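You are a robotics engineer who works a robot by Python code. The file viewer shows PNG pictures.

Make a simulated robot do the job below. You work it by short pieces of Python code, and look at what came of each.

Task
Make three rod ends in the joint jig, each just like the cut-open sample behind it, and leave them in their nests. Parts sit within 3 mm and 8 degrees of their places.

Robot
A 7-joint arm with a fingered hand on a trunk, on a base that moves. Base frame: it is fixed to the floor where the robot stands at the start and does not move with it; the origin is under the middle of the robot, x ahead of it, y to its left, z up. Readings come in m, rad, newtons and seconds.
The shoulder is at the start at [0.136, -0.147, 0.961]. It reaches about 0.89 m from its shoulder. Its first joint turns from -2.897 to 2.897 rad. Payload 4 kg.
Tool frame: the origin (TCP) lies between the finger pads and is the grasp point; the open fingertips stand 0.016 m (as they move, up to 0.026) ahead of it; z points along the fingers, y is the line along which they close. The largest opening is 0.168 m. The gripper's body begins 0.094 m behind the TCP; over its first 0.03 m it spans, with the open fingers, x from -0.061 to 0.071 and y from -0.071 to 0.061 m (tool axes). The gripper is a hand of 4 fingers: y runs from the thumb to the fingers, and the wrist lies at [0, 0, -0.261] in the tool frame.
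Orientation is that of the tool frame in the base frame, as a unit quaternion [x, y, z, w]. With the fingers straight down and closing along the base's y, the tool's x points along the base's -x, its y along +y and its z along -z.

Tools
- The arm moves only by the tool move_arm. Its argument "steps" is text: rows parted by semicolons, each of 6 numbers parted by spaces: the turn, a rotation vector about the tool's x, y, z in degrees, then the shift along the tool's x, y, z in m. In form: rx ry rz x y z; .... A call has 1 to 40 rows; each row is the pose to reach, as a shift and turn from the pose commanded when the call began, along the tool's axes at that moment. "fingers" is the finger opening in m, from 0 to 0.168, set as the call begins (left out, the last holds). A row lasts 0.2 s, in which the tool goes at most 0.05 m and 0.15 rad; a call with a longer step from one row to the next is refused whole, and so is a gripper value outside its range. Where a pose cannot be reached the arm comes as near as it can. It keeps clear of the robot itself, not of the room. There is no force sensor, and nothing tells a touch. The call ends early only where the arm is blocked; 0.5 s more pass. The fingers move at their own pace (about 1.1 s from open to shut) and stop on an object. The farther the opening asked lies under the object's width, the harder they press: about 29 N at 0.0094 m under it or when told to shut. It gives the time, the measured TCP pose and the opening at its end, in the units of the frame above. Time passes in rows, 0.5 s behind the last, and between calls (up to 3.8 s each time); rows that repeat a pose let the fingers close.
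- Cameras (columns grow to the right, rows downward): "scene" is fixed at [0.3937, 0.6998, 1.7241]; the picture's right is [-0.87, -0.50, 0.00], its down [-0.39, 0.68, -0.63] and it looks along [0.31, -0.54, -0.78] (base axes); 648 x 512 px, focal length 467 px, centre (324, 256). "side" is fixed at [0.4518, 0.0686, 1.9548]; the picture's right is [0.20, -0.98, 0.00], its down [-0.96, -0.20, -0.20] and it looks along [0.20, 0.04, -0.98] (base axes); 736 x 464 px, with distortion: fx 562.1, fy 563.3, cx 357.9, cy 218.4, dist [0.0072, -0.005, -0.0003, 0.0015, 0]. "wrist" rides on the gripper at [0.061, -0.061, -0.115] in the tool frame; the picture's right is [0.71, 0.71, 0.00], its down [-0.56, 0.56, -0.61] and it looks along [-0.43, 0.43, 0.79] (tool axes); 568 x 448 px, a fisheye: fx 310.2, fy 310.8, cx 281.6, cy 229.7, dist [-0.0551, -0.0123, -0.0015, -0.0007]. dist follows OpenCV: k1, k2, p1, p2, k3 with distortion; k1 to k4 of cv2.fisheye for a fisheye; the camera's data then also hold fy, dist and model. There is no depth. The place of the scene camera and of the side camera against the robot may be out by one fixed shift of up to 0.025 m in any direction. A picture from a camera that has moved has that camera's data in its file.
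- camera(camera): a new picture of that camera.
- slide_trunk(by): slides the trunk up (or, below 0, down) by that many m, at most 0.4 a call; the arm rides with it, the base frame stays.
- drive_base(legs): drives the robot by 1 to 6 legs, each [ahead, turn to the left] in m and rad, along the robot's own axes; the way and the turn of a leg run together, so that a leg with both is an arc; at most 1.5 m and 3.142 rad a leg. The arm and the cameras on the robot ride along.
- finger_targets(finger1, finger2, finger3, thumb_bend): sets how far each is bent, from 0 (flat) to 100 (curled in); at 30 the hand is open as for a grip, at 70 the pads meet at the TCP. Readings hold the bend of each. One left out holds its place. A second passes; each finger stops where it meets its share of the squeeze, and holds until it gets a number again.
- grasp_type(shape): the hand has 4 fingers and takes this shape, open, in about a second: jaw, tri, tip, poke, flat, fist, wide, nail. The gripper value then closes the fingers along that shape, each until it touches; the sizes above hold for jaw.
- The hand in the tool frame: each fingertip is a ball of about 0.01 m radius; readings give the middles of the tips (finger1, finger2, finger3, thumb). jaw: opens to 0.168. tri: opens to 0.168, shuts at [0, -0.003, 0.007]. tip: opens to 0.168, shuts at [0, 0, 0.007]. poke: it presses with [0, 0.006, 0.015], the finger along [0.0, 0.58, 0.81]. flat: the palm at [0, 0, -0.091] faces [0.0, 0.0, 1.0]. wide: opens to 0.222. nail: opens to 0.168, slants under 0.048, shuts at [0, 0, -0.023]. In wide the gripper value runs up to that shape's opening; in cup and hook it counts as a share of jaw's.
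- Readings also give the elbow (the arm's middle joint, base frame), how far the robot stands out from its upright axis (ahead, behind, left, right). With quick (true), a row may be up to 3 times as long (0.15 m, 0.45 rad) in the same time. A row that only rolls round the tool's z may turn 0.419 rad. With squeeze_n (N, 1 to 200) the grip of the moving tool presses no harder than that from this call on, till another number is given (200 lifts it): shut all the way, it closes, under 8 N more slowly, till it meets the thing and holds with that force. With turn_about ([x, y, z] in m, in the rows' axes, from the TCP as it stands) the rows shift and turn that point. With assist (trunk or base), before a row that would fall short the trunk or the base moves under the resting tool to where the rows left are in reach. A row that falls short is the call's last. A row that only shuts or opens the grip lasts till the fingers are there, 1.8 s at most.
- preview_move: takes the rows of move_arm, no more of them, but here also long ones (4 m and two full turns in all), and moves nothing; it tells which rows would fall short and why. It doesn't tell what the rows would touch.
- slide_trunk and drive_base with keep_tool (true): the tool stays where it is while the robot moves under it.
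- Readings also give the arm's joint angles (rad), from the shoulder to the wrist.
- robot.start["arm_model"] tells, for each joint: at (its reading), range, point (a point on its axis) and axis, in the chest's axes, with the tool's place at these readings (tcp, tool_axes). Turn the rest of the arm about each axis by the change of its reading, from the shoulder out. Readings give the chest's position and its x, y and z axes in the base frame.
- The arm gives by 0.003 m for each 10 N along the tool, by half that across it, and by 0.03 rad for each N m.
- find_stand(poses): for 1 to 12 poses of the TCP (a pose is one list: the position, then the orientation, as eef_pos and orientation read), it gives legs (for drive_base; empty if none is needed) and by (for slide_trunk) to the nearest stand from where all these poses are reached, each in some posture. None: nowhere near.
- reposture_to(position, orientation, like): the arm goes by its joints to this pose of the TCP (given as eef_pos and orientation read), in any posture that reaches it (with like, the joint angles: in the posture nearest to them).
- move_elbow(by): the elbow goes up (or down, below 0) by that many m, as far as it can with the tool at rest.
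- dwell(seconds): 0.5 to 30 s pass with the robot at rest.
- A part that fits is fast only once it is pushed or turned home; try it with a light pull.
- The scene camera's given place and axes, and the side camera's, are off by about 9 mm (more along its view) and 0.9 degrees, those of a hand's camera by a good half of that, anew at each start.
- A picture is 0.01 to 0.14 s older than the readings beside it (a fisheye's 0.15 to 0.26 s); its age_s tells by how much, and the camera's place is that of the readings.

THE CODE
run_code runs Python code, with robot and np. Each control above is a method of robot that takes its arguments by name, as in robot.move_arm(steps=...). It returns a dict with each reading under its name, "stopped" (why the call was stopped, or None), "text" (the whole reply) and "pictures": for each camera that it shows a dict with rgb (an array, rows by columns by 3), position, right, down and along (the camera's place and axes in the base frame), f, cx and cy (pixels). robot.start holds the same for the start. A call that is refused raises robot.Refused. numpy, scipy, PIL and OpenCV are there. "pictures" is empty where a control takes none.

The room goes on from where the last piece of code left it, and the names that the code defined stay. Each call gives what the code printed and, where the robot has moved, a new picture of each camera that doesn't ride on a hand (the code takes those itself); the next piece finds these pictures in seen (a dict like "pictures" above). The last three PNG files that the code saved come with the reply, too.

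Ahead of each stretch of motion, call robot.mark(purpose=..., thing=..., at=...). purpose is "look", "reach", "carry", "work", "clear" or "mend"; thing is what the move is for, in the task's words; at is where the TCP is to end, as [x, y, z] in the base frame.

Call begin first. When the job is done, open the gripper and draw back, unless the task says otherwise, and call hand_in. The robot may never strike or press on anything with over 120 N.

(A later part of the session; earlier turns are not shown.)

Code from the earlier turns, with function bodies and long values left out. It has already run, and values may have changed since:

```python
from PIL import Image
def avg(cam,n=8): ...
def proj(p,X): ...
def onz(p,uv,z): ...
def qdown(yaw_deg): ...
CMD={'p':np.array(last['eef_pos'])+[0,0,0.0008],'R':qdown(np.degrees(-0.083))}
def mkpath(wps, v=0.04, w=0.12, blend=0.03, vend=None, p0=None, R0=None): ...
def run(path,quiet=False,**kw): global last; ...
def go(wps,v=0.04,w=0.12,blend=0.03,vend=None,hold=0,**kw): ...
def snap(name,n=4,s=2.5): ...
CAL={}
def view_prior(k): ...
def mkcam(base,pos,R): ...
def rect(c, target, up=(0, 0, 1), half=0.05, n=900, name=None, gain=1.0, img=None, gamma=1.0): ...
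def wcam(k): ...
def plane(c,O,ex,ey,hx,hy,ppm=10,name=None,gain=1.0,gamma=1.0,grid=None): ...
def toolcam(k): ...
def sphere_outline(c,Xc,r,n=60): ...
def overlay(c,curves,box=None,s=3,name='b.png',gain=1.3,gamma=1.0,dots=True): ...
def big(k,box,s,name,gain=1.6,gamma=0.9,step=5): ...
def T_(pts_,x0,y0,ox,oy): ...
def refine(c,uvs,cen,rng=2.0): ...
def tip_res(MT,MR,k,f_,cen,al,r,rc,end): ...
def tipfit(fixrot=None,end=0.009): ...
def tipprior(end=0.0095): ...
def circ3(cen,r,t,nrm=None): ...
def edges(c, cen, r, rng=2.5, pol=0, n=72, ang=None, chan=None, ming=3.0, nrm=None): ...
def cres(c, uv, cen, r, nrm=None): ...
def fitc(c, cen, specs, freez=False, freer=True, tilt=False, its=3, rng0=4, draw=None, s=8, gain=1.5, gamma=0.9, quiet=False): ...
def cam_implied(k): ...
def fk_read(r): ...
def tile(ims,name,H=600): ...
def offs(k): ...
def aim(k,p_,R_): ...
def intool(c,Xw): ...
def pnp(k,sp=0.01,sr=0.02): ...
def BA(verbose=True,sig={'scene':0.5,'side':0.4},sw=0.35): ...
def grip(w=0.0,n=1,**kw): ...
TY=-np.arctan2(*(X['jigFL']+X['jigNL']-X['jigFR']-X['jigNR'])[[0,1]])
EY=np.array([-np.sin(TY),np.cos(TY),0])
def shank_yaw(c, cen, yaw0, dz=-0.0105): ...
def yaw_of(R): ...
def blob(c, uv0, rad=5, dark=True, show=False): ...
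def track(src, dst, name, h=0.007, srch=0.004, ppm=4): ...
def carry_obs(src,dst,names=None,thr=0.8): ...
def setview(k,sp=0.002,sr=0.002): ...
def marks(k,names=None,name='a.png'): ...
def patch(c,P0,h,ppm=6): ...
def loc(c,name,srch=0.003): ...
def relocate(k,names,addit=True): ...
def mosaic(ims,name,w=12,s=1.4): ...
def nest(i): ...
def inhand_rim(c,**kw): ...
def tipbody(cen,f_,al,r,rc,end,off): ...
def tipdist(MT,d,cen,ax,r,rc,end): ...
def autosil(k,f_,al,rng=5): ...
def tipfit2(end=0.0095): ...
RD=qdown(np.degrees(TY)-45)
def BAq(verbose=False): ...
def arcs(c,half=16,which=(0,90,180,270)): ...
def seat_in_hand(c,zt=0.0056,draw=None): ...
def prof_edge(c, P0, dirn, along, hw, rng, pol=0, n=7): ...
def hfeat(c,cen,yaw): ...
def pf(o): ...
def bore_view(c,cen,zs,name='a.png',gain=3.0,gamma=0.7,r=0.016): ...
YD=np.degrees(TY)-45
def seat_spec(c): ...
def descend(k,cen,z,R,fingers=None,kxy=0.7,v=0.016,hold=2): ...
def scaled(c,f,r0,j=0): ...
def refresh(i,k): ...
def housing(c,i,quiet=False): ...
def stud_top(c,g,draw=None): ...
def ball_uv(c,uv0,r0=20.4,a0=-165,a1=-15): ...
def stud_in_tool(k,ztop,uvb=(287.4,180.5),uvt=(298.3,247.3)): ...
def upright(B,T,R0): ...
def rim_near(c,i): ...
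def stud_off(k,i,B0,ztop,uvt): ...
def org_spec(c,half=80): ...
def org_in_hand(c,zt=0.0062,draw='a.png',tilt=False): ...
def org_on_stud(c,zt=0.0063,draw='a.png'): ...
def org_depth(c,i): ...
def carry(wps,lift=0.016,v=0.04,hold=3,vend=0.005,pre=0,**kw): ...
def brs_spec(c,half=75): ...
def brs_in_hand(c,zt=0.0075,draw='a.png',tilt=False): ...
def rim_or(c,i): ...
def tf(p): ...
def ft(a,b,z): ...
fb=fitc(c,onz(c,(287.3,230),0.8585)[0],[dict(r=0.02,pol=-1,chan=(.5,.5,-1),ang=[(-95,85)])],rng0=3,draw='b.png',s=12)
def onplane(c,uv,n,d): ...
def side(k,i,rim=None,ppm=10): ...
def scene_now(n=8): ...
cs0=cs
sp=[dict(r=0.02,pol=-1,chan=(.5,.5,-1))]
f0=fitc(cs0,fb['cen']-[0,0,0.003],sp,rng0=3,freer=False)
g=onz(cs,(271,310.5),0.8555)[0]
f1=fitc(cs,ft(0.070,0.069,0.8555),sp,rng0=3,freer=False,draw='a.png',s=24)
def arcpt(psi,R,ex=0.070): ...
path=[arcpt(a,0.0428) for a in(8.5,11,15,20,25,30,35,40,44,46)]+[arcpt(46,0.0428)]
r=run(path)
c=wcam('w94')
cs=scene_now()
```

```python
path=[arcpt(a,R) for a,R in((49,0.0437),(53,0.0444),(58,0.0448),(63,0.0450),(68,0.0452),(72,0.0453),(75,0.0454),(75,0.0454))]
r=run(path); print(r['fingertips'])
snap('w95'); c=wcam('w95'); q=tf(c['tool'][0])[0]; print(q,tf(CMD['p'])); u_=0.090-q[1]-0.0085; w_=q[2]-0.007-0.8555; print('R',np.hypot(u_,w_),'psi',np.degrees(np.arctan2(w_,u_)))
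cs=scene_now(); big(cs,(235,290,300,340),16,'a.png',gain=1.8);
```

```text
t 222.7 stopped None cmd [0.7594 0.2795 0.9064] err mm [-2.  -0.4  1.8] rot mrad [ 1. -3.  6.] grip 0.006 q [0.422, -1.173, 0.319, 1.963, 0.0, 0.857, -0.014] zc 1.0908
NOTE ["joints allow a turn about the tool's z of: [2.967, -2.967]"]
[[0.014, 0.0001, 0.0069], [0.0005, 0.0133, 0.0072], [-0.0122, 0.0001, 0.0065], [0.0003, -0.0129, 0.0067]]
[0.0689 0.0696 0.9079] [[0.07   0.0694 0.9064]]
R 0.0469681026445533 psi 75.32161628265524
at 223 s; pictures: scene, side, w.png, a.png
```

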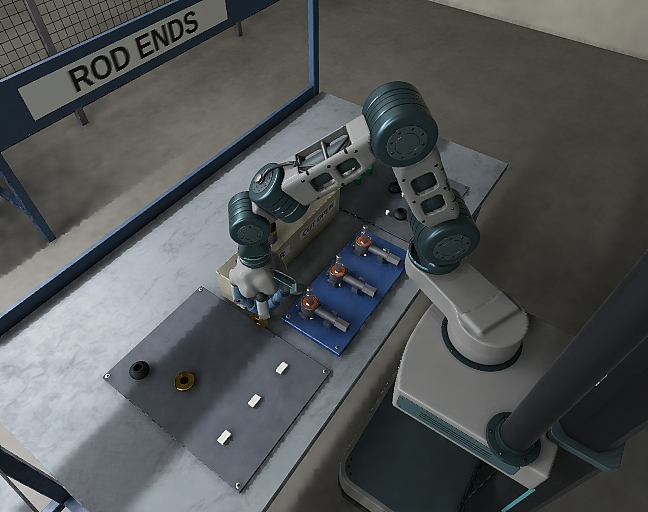

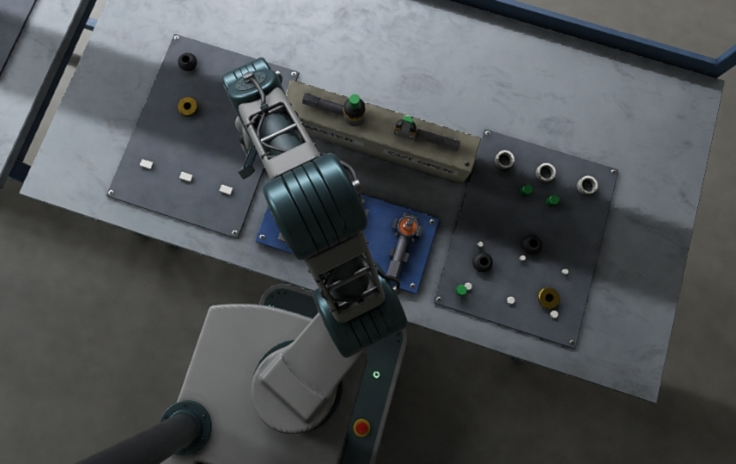

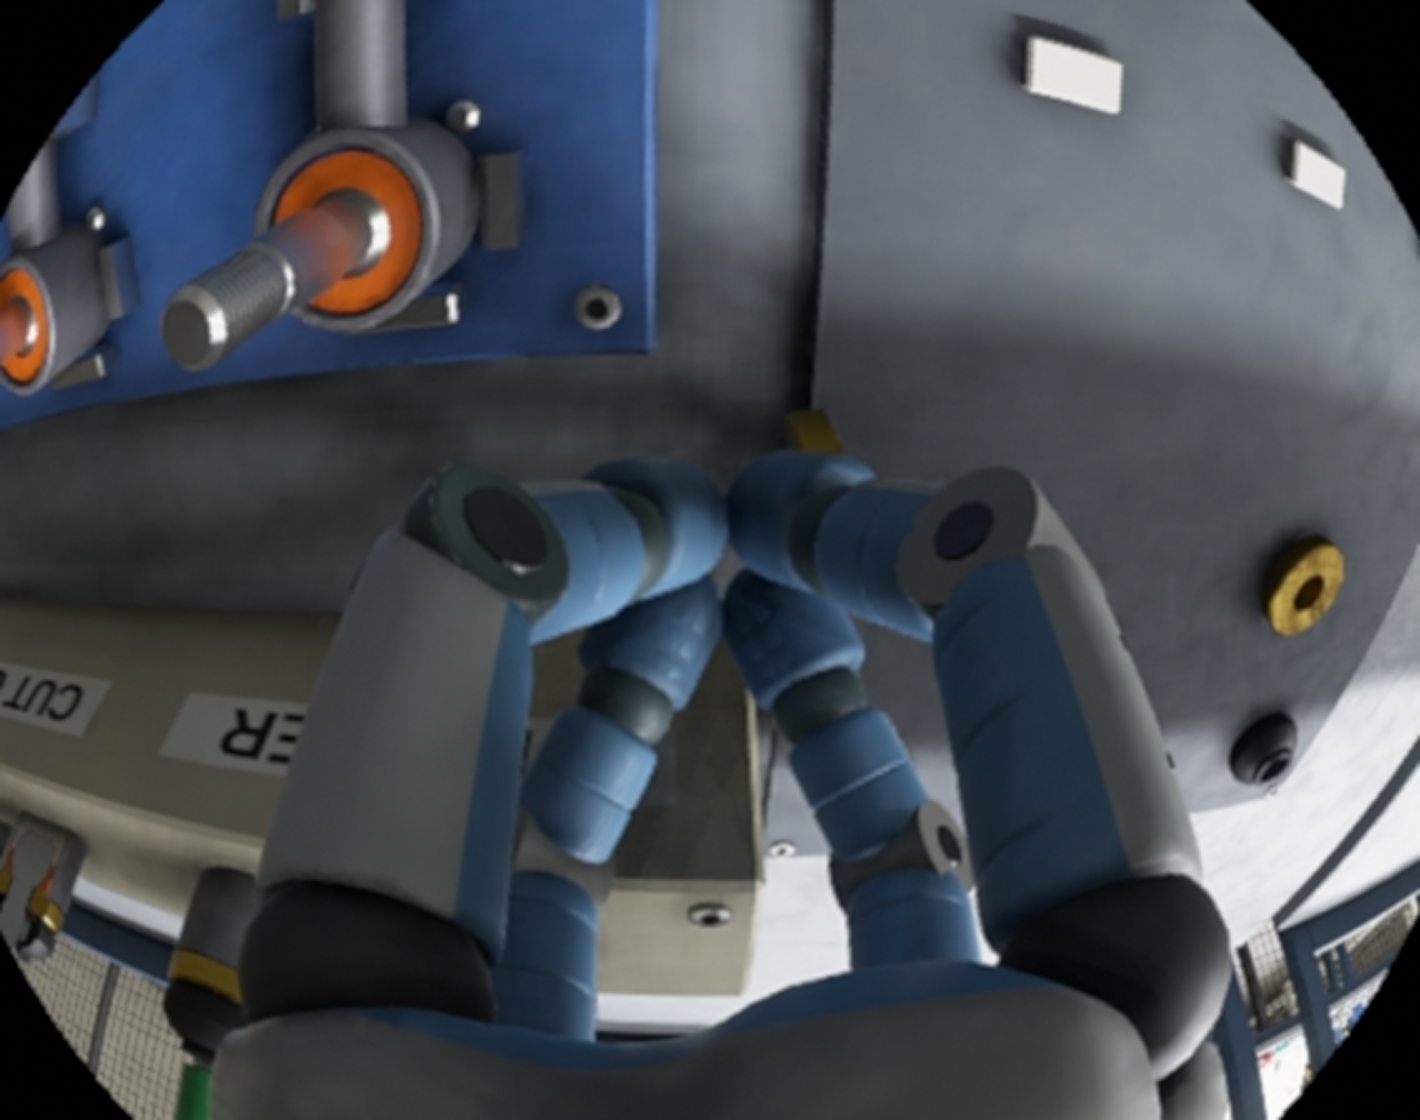

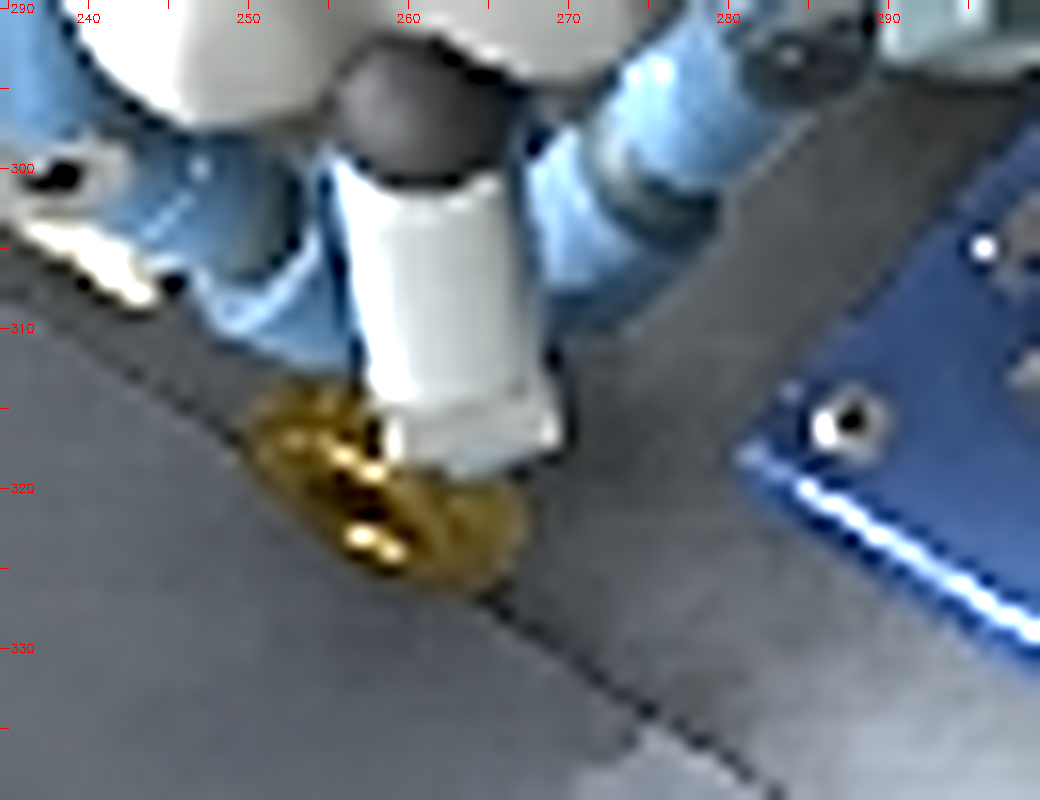

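```python
path=[(ft(0.070,b,z),RD) for b,z in((0.072,0.9064),(0.075,0.9062),(0.078,0.9058),(0.081,0.9052),(0.084,0.9045),(0.087,0.9037),(0.090,0.903),(0.093,0.9025),(0.096,0.9025),(0.096,0.9025))]
r=run(path); print(r['fingertips'])
snap('w96'); c=wcam('w96'); q=tf(c['tool'][0])[0]; print(q,tf(CMD['p']))
cs=scene_now(); big(cs,(225,300,290,350),16,'a.png',gain=1.8);
```

```text
t 224.9 stopped None cmd [0.7622 0.3059 0.9025] err mm [-1.4  0.1  1.1] rot mrad [-4. -3.  4.] grip 0.006 q [0.368, -1.162, 0.36, 1.925, 0.003, 0.857, 0.03] zc 1.0908
NOTE ["joints allow a turn about the tool's z of: [2.967, -2.967]"]
[[0.013, 0.0001, 0.0069], [0.0005, 0.0133, 0.0072], [-0.0122, 0.0001, 0.0065], [0.0003, -0.0129, 0.0067]]
[0.0679 0.0965 0.9032] [[0.07   0.096  0.9025]]
at 225 s; pictures: scene, side, w.png, a.png
```

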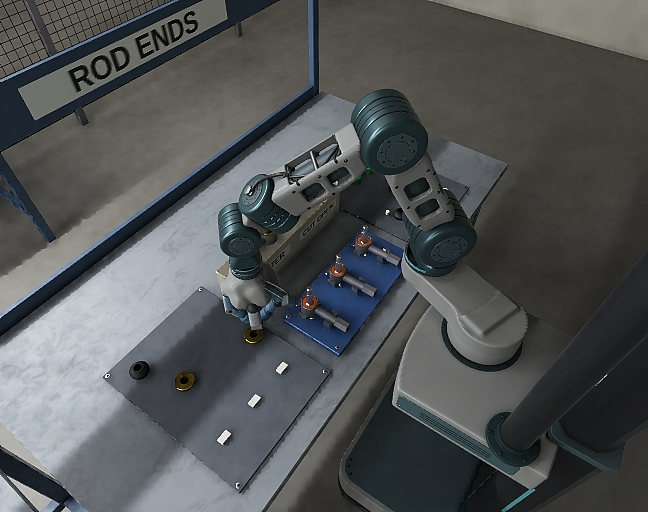

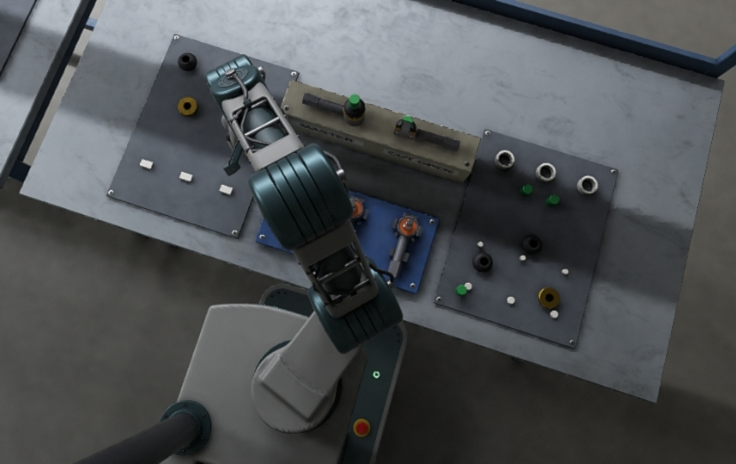

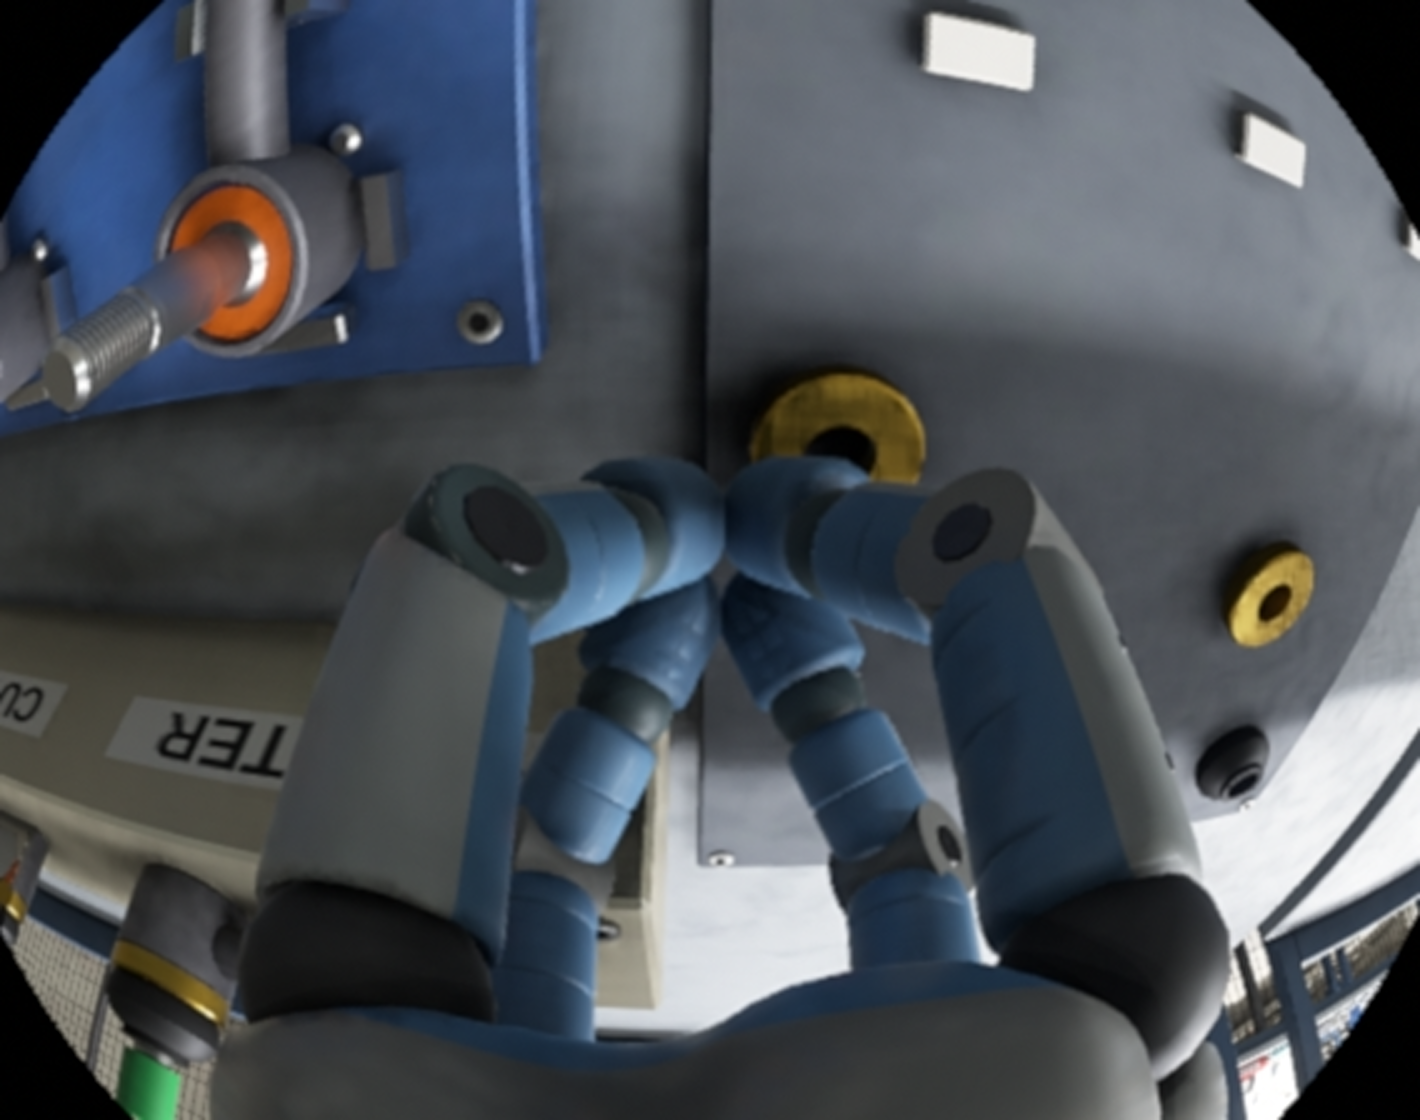

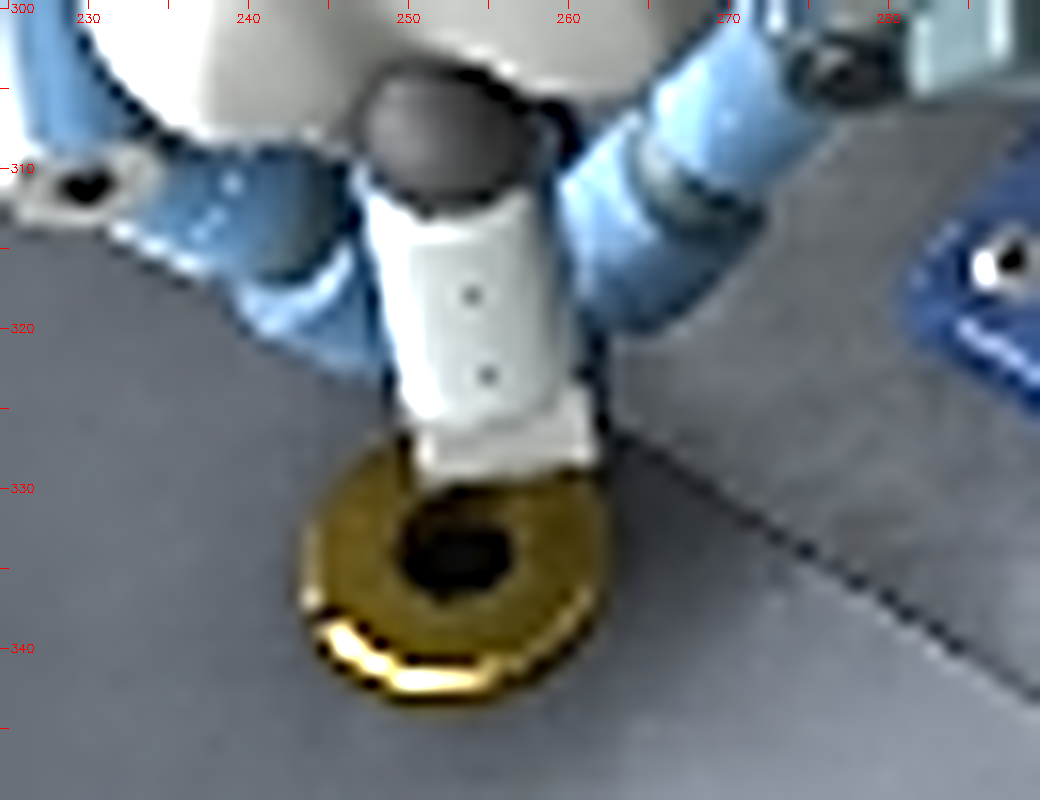

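```python
y=np.degrees(TY)
fc=fitc(c,onz(c,(840/2.5,452/2.5),0.8655)[0],[dict(r=0.0082,pol=1,chan=(.5,.5,0),ang=[(y+90,y+230)]),dict(r=0.0199,dz=-0.001,pol=-1,chan=(.5,.5,-1),ang=[(y+70,y+150)])],rng0=4,draw='a.png',freer=False); print(tf(fc['cen']))
cv=fc['cen']; R1=qdown(YD-32)
robot.mark(purpose='mend',thing='brass cover',at=[cv[0],cv[1],0.87])
r=go([(np.r_[cv[:2]-0.006*EY[:2],0.925],qdown(YD-12)),(np.r_[cv[:2],0.93],R1)],v=0.02,w=0.14,vend=0.008)
r=robot.grasp_type(shape='nail'); last=r; print(r['text'])
```

```text
centre [0.7546 0.3346 0.8655] r mm [ 8.2 19.9] tilt deg [0. 0.] n 44 inl 42 med 0.13
[[0.0593 0.1237 0.8655]]
t 226.4 stopped None cmd [0.7546 0.3346 0.93  ] err mm [-1.7 -0.9  0.4] rot mrad [-1. -1.  2.] grip 0.006 q [0.347, -1.206, 0.342, 1.848, 0.002, 0.951, 0.654] zc 1.0923
NOTE ["joints allow a turn about the tool's z of: [2.443, -3.665]"]
t: 227.3
eef_pos: [0.7529, 0.3337, 0.9304]
orientation: [0.662, 0.749, 0.001, 0.0]
grip_width: 0.1675
shape: nail
bend: [13.0, 31.0, 11.0, 30.0]
fingertips: [[0.115, 0.0008, -0.0059], [-0.0004, 0.0914, 0.0084], [-0.1161, -0.0001, -0.006], [0.0001, -0.0925, 0.007]]
joint angles: [0.347, -1.206, 0.342, 1.848, 0.002, 0.951, 0.651]
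elbow: [0.5706, 0.1568, 1.3288]
trunk travel left (down, up): [-0.575, 0.015]
robot x, y, heading: [0.2732, 0.1453, -0.08]
stands out: [0.565, 0.257, 0.356, 0.267]
chest position: [0.2742, 0.1442, 1.0924]
chest axes: [[0.9967, -0.0808, 0.0], [0.0808, 0.9967, -0.0001], [0.0, 0.0001, 1.0]]
at 227 s; pictures: scene, side, a.png
```

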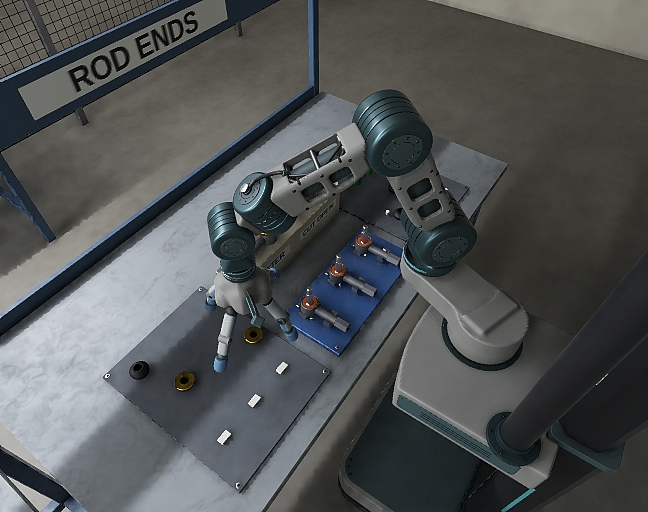

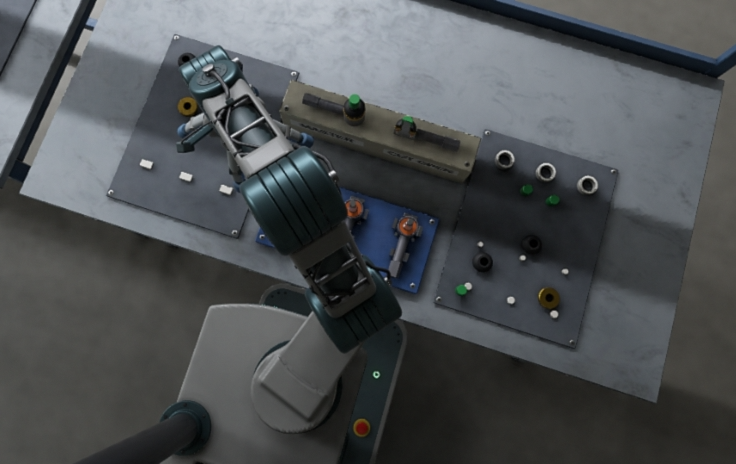

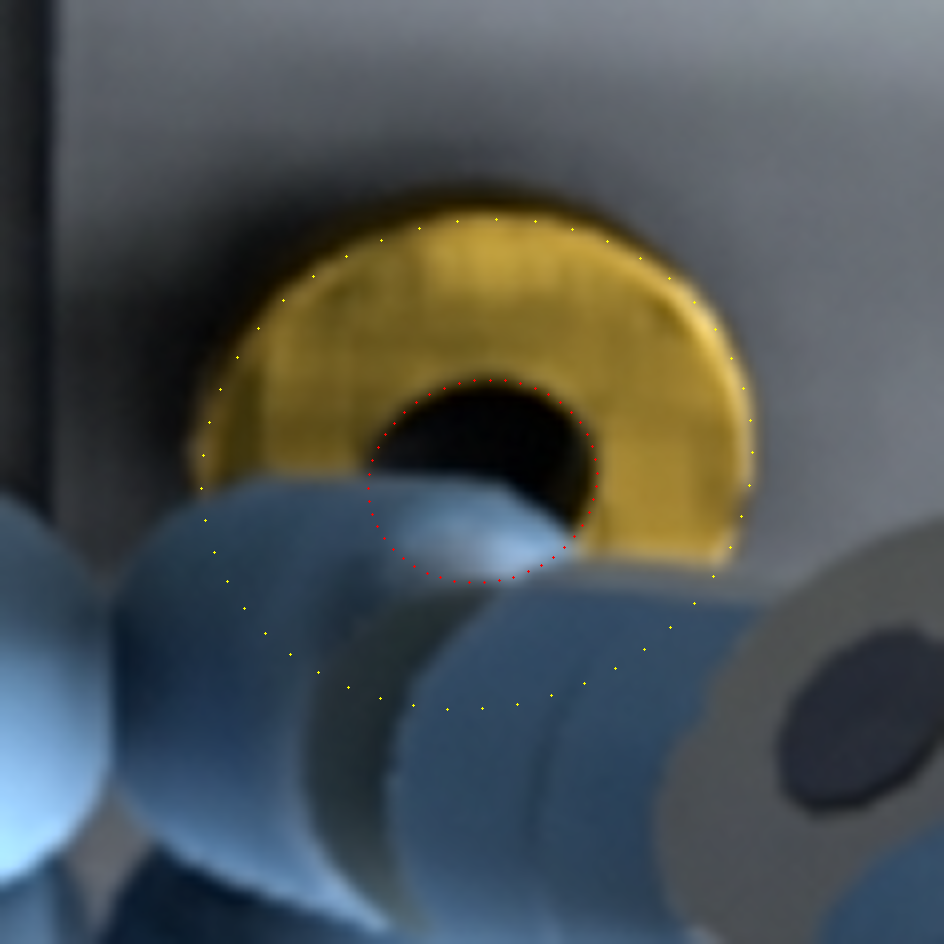

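```python
r=go([(np.r_[cv[:2]+[0.0008,0.0004],0.895],R1)],v=0.009,vend=0.004,hold=3,fingers=0.047,squeeze_n=5); print(r['fingertips'],r['bend'])
snap('w97'); c=wcam('w97'); f=fitc(c,cv,brs_spec(c),rng0=5,draw='a.png',s=8,gain=1.3); print(intool(c,f['cen'])*1000, offs('w97')[0]*1000)
```

```text
t 229.7 stopped None cmd [0.7554 0.335  0.895 ] err mm [-2.1 -0.6  1.5] rot mrad [ 1. -1.  4.] grip 0.0479 q [0.346, -1.208, 0.412, 1.881, 0.002, 0.846, 0.656] zc 1.0924
NOTE ["joints allow a turn about the tool's z of: [2.443, -3.665]"]
[[0.1232, -0.0006, -0.0119], [0.0, 0.0324, -0.0216], [-0.1214, 0.0001, -0.0098], [-0.0004, -0.0317, -0.0233]] [5.0, 64.0, 8.0, 45.0]
centre [0.7557 0.331  0.8655] r mm [19.07  8.25] tilt deg [0. 0.] n 101 inl 97 med 0.13
[-4.0263  2.096  30.7949] [-2.2697 -0.1999  1.2938]
at 230 s; pictures: scene, side, w.png, a.png
```

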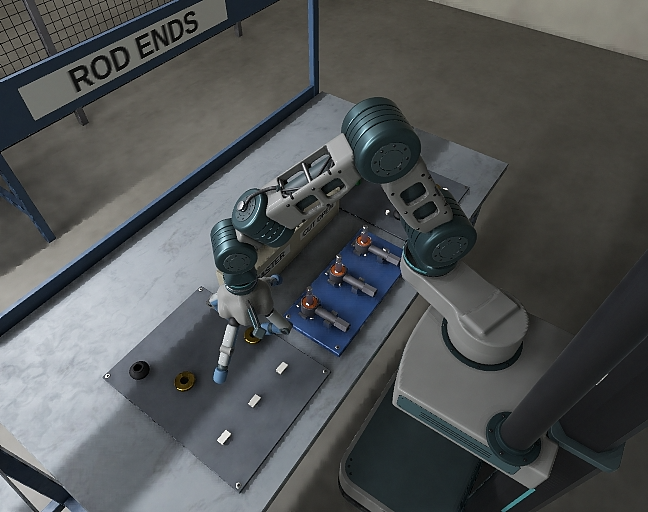

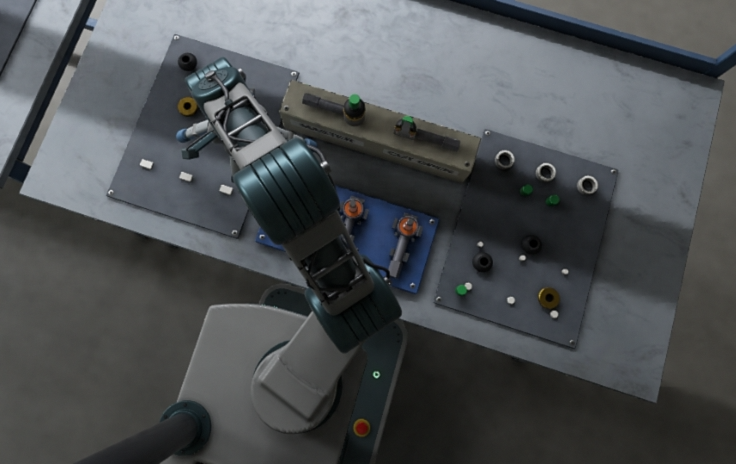

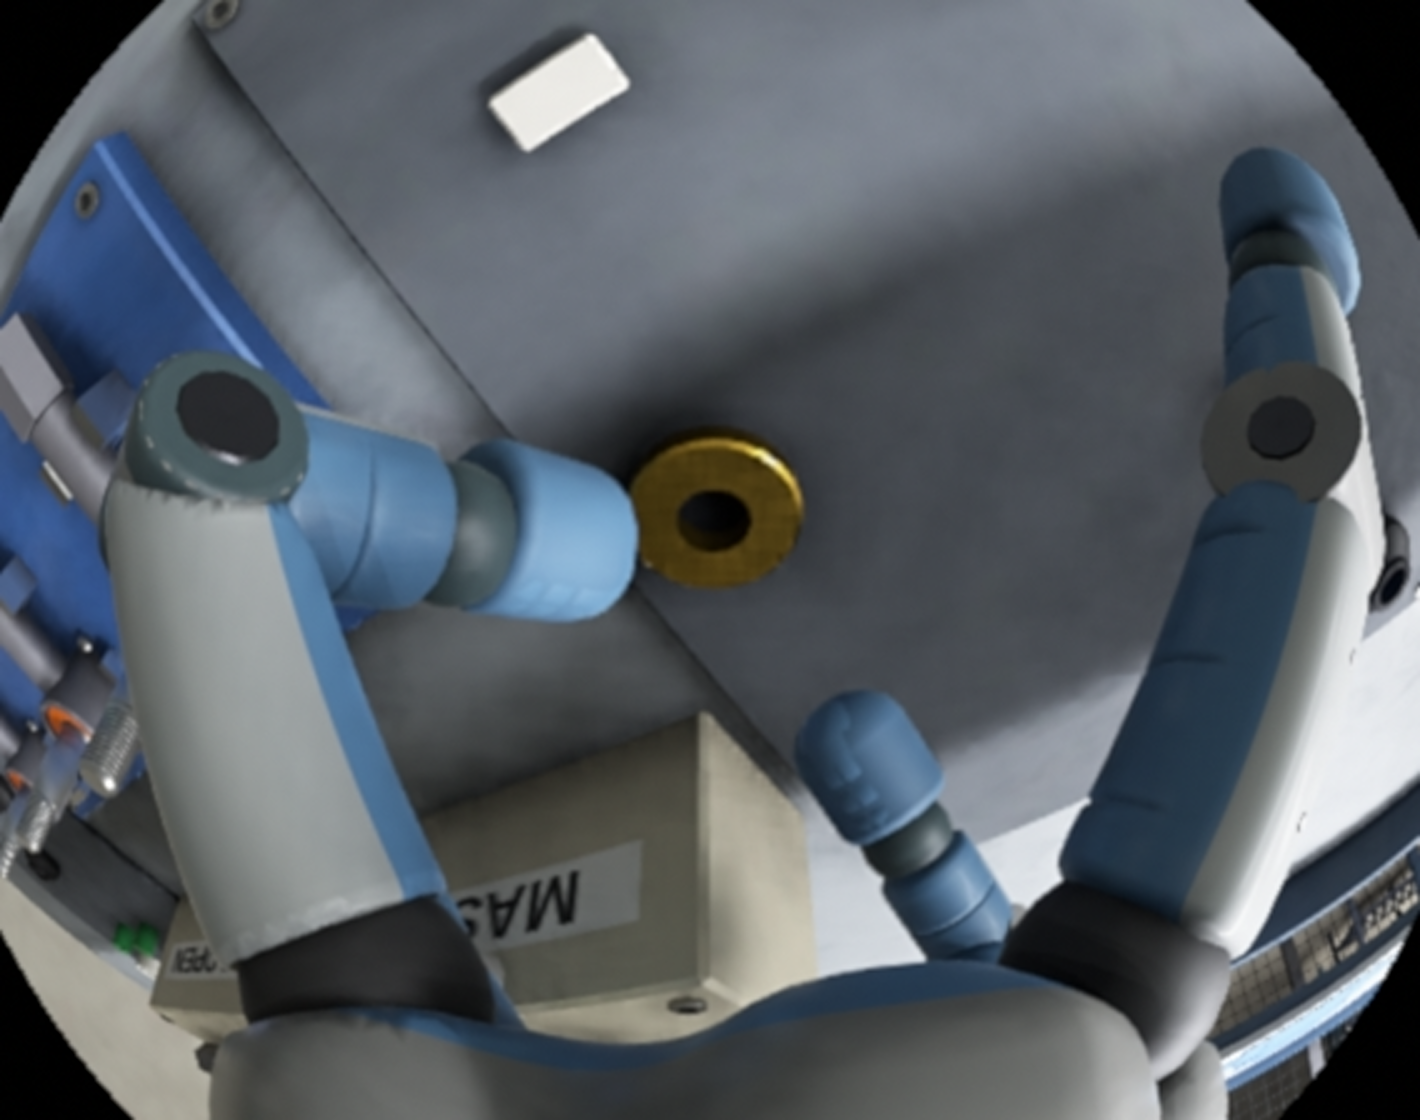

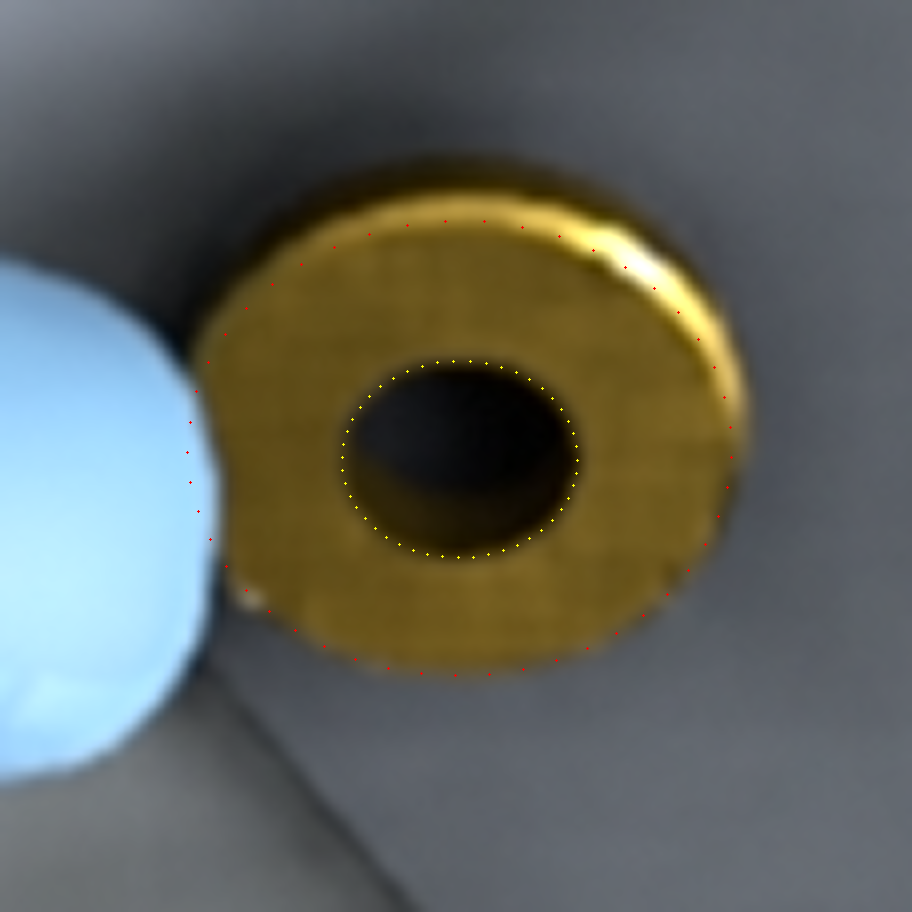

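```python
cv=f['cen']
r=robot.grasp_type(shape='jaw'); last=r; print(r['fingertips'])
dp,_=offs('w97'); p1=np.r_[cv[:2]-0.6*dp[:2],0.8722]
r=go([(np.r_[p1[:2],0.893],R1)],v=0.002,vend=0.001,fingers=0.052,squeeze_n=15,hold=1,quiet=True); print(r['fingertips'])
r=go([(p1,R1)],v=0.009,vend=0.003,hold=2); print(r['fingertips'])
snap('w98'); c=wcam('w98'); f=fitc(c,cv,brs_spec(c,60),rng0=5,draw='a.png',s=8,gain=1.3); print(intool(c,f['cen'])*1000, intool(c,scaled(c,f,0.0191))*1000, offs('w98')[0]*1000)
```

```text
[[0.0951, -0.0005, 0.0058], [-0.0005, 0.0918, 0.0064], [-0.0936, 0.0, 0.0061], [0.0004, -0.0901, 0.0073]]
NOTE ["joints allow a turn about the tool's z of: [2.443, -3.665]"]
[[0.0348, -0.0005, 0.0069], [-0.0006, 0.0351, 0.0071], [-0.0346, -0.0002, 0.0077], [0.0007, -0.0349, 0.0068]]
t 235.1 stopped None cmd [0.7571 0.3312 0.8722] err mm [0.1 0.5 1.6] rot mrad [0. 0. 4.] grip 0.0507 q [0.347, -1.197, 0.464, 1.89, 0.0, 0.787, 0.644] zc 1.0924
NOTE ["joints allow a turn about the tool's z of: [2.443, -3.665]"]
[[0.0348, -0.0005, 0.0069], [-0.0006, 0.0351, 0.0071], [-0.0346, -0.0002, 0.0077], [0.0007, -0.0349, 0.0068]]
centre [0.7553 0.3318 0.8655] r mm [19.11  8.26] tilt deg [ 0. -0.] n 96 inl 92 med 0.09
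by size: in tool [-0.3 -1.7  8.4]
[-0.2867 -1.6307  8.4483] [-0.2576 -1.6612  8.3913] [-0.2278  1.156   1.7488]
at 235 s; pictures: scene, side, w.png, a.png
```

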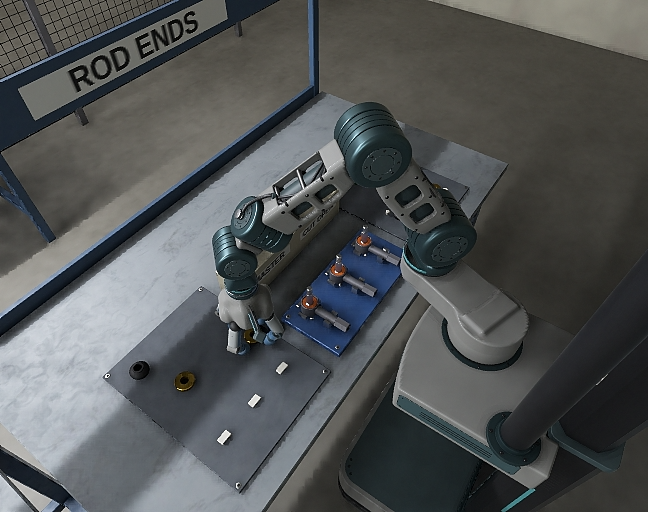

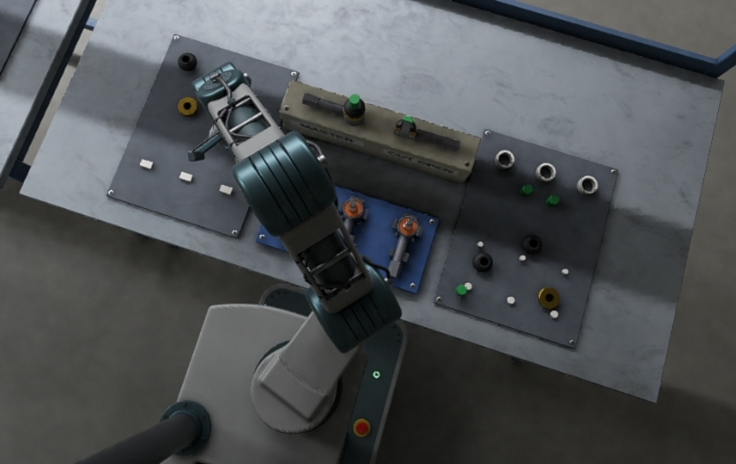

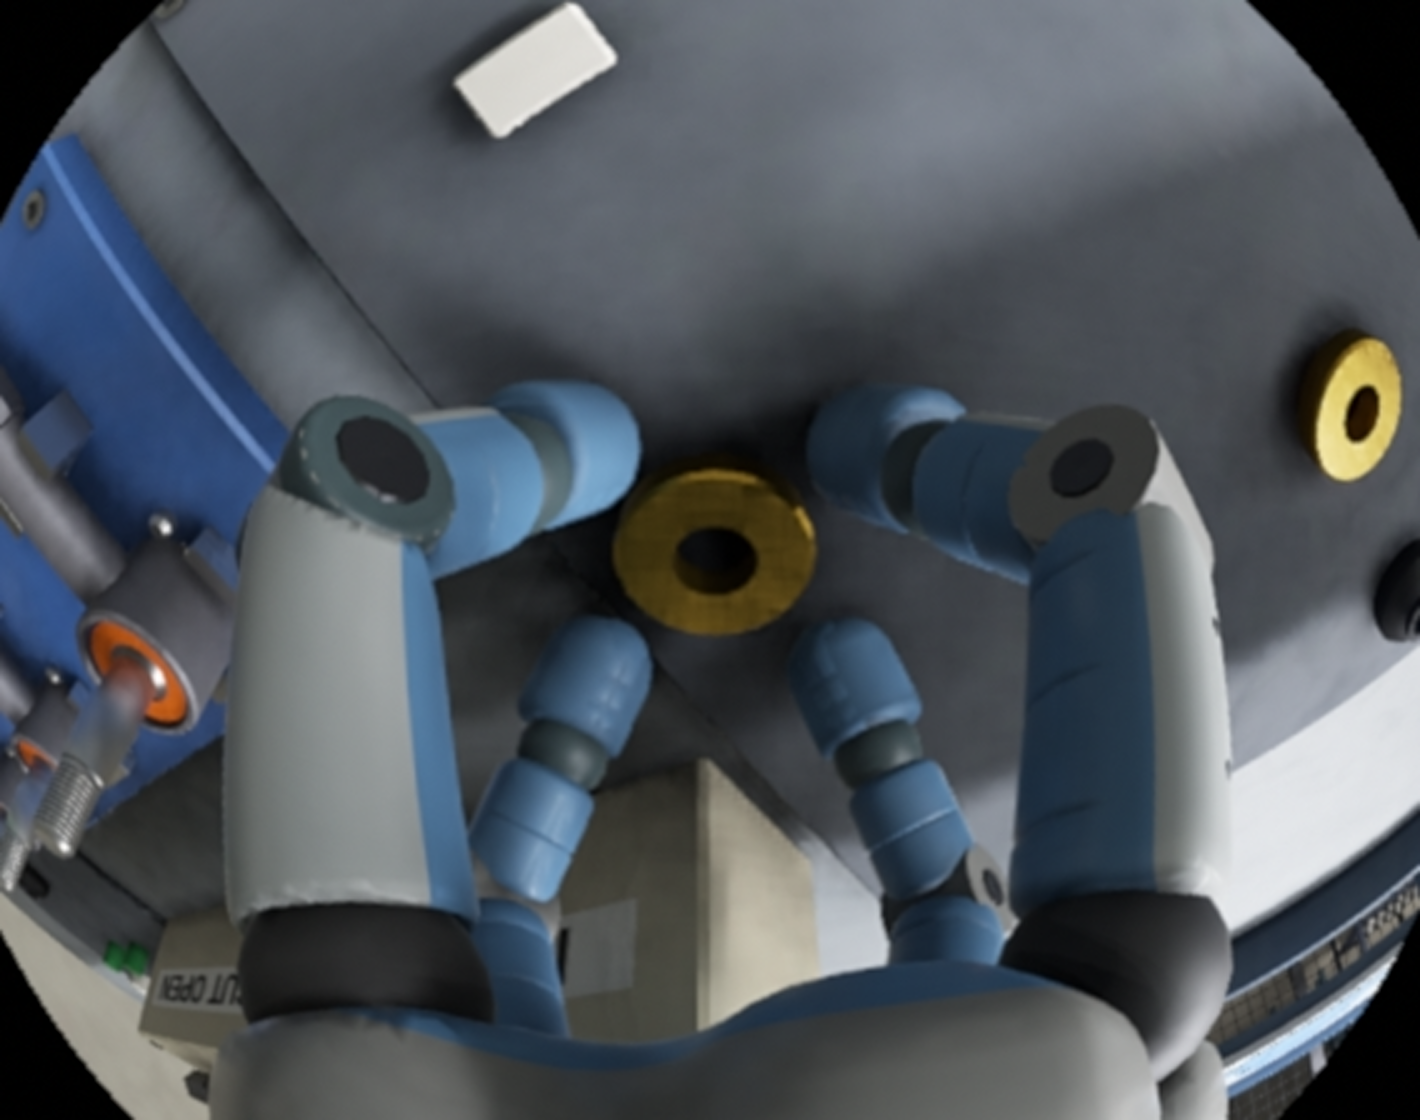

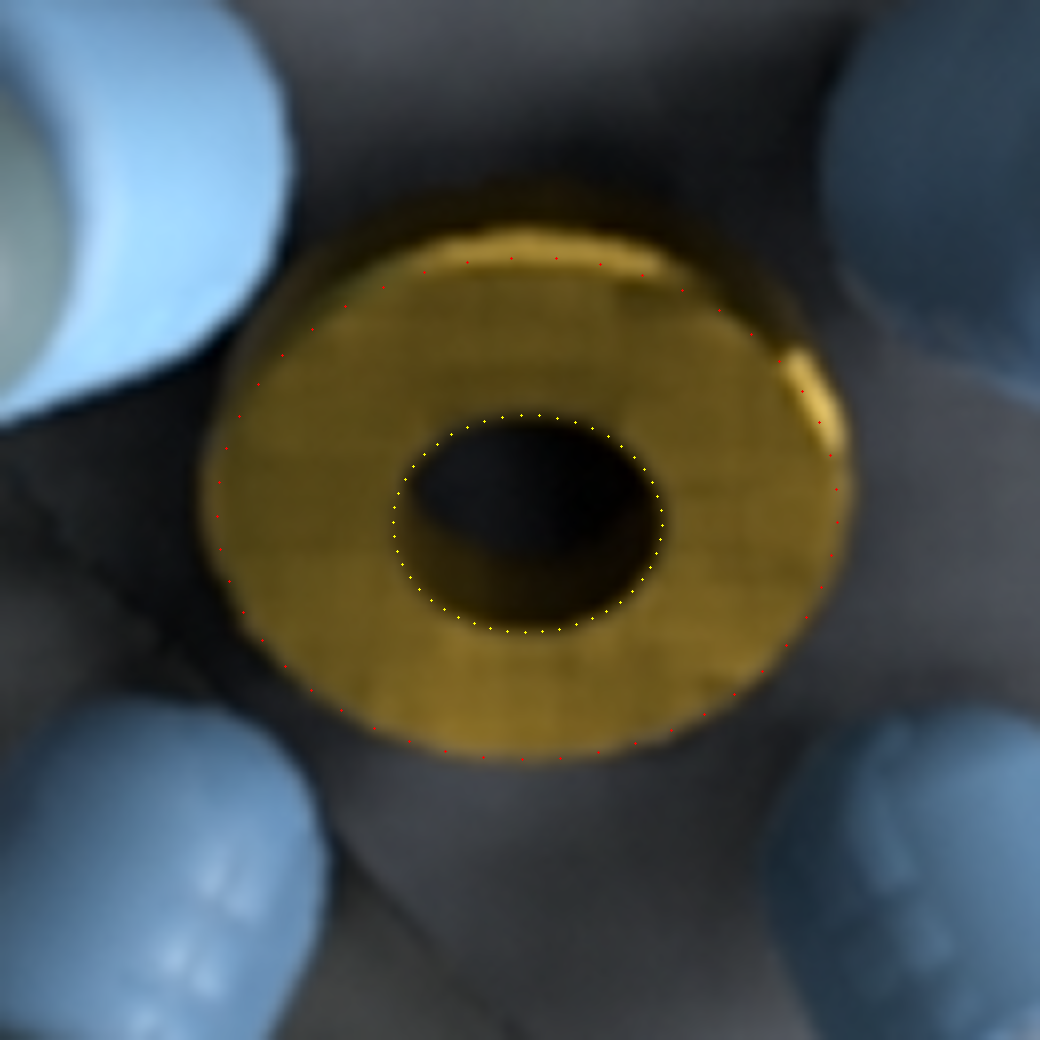

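```python
p1=CMD['p']+R1.apply([-0.0002,-0.0013,0.0034])
r=go([(p1,R1)],v=0.002,vend=0.001,hold=2); print(r['fingertips'])
snap('w99'); c=wcam('w99'); f=fitc(c,cv,brs_spec(c,60),rng0=5,draw='a.png',s=8,gain=1.3); print(intool(c,f['cen'])*1000, intool(c,scaled(c,f,0.0191))*1000, offs('w99')[0]*1000)
```

```text
t 236.5 stopped None cmd [0.7558 0.3308 0.8688] err mm [0.9 1.6 4.4] rot mrad [ 4. -1.  5.] grip 0.0527 q [0.353, -1.199, 0.463, 1.897, -0.003, 0.775, 0.646] zc 1.0924
NOTE ["joints allow a turn about the tool's z of: [2.443, -3.665]"]
[[0.0369, 0.0005, 0.0055], [0.0002, 0.0355, 0.0057], [-0.0346, -0.0002, 0.0077], [-0.0004, -0.0345, 0.0054]]
centre [0.7555 0.3323 0.8655] r mm [19.03  8.22] tilt deg [-0.  0.] n 96 inl 94 med 0.12
by size: in tool [ 0.1 -0.8  7.9]
[ 0.3469 -1.0259  7.4238] [ 0.1043 -0.7667  7.8999] [0.7171 1.2201 4.124 ]
at 237 s; pictures: scene, side, w.png, a.png
```

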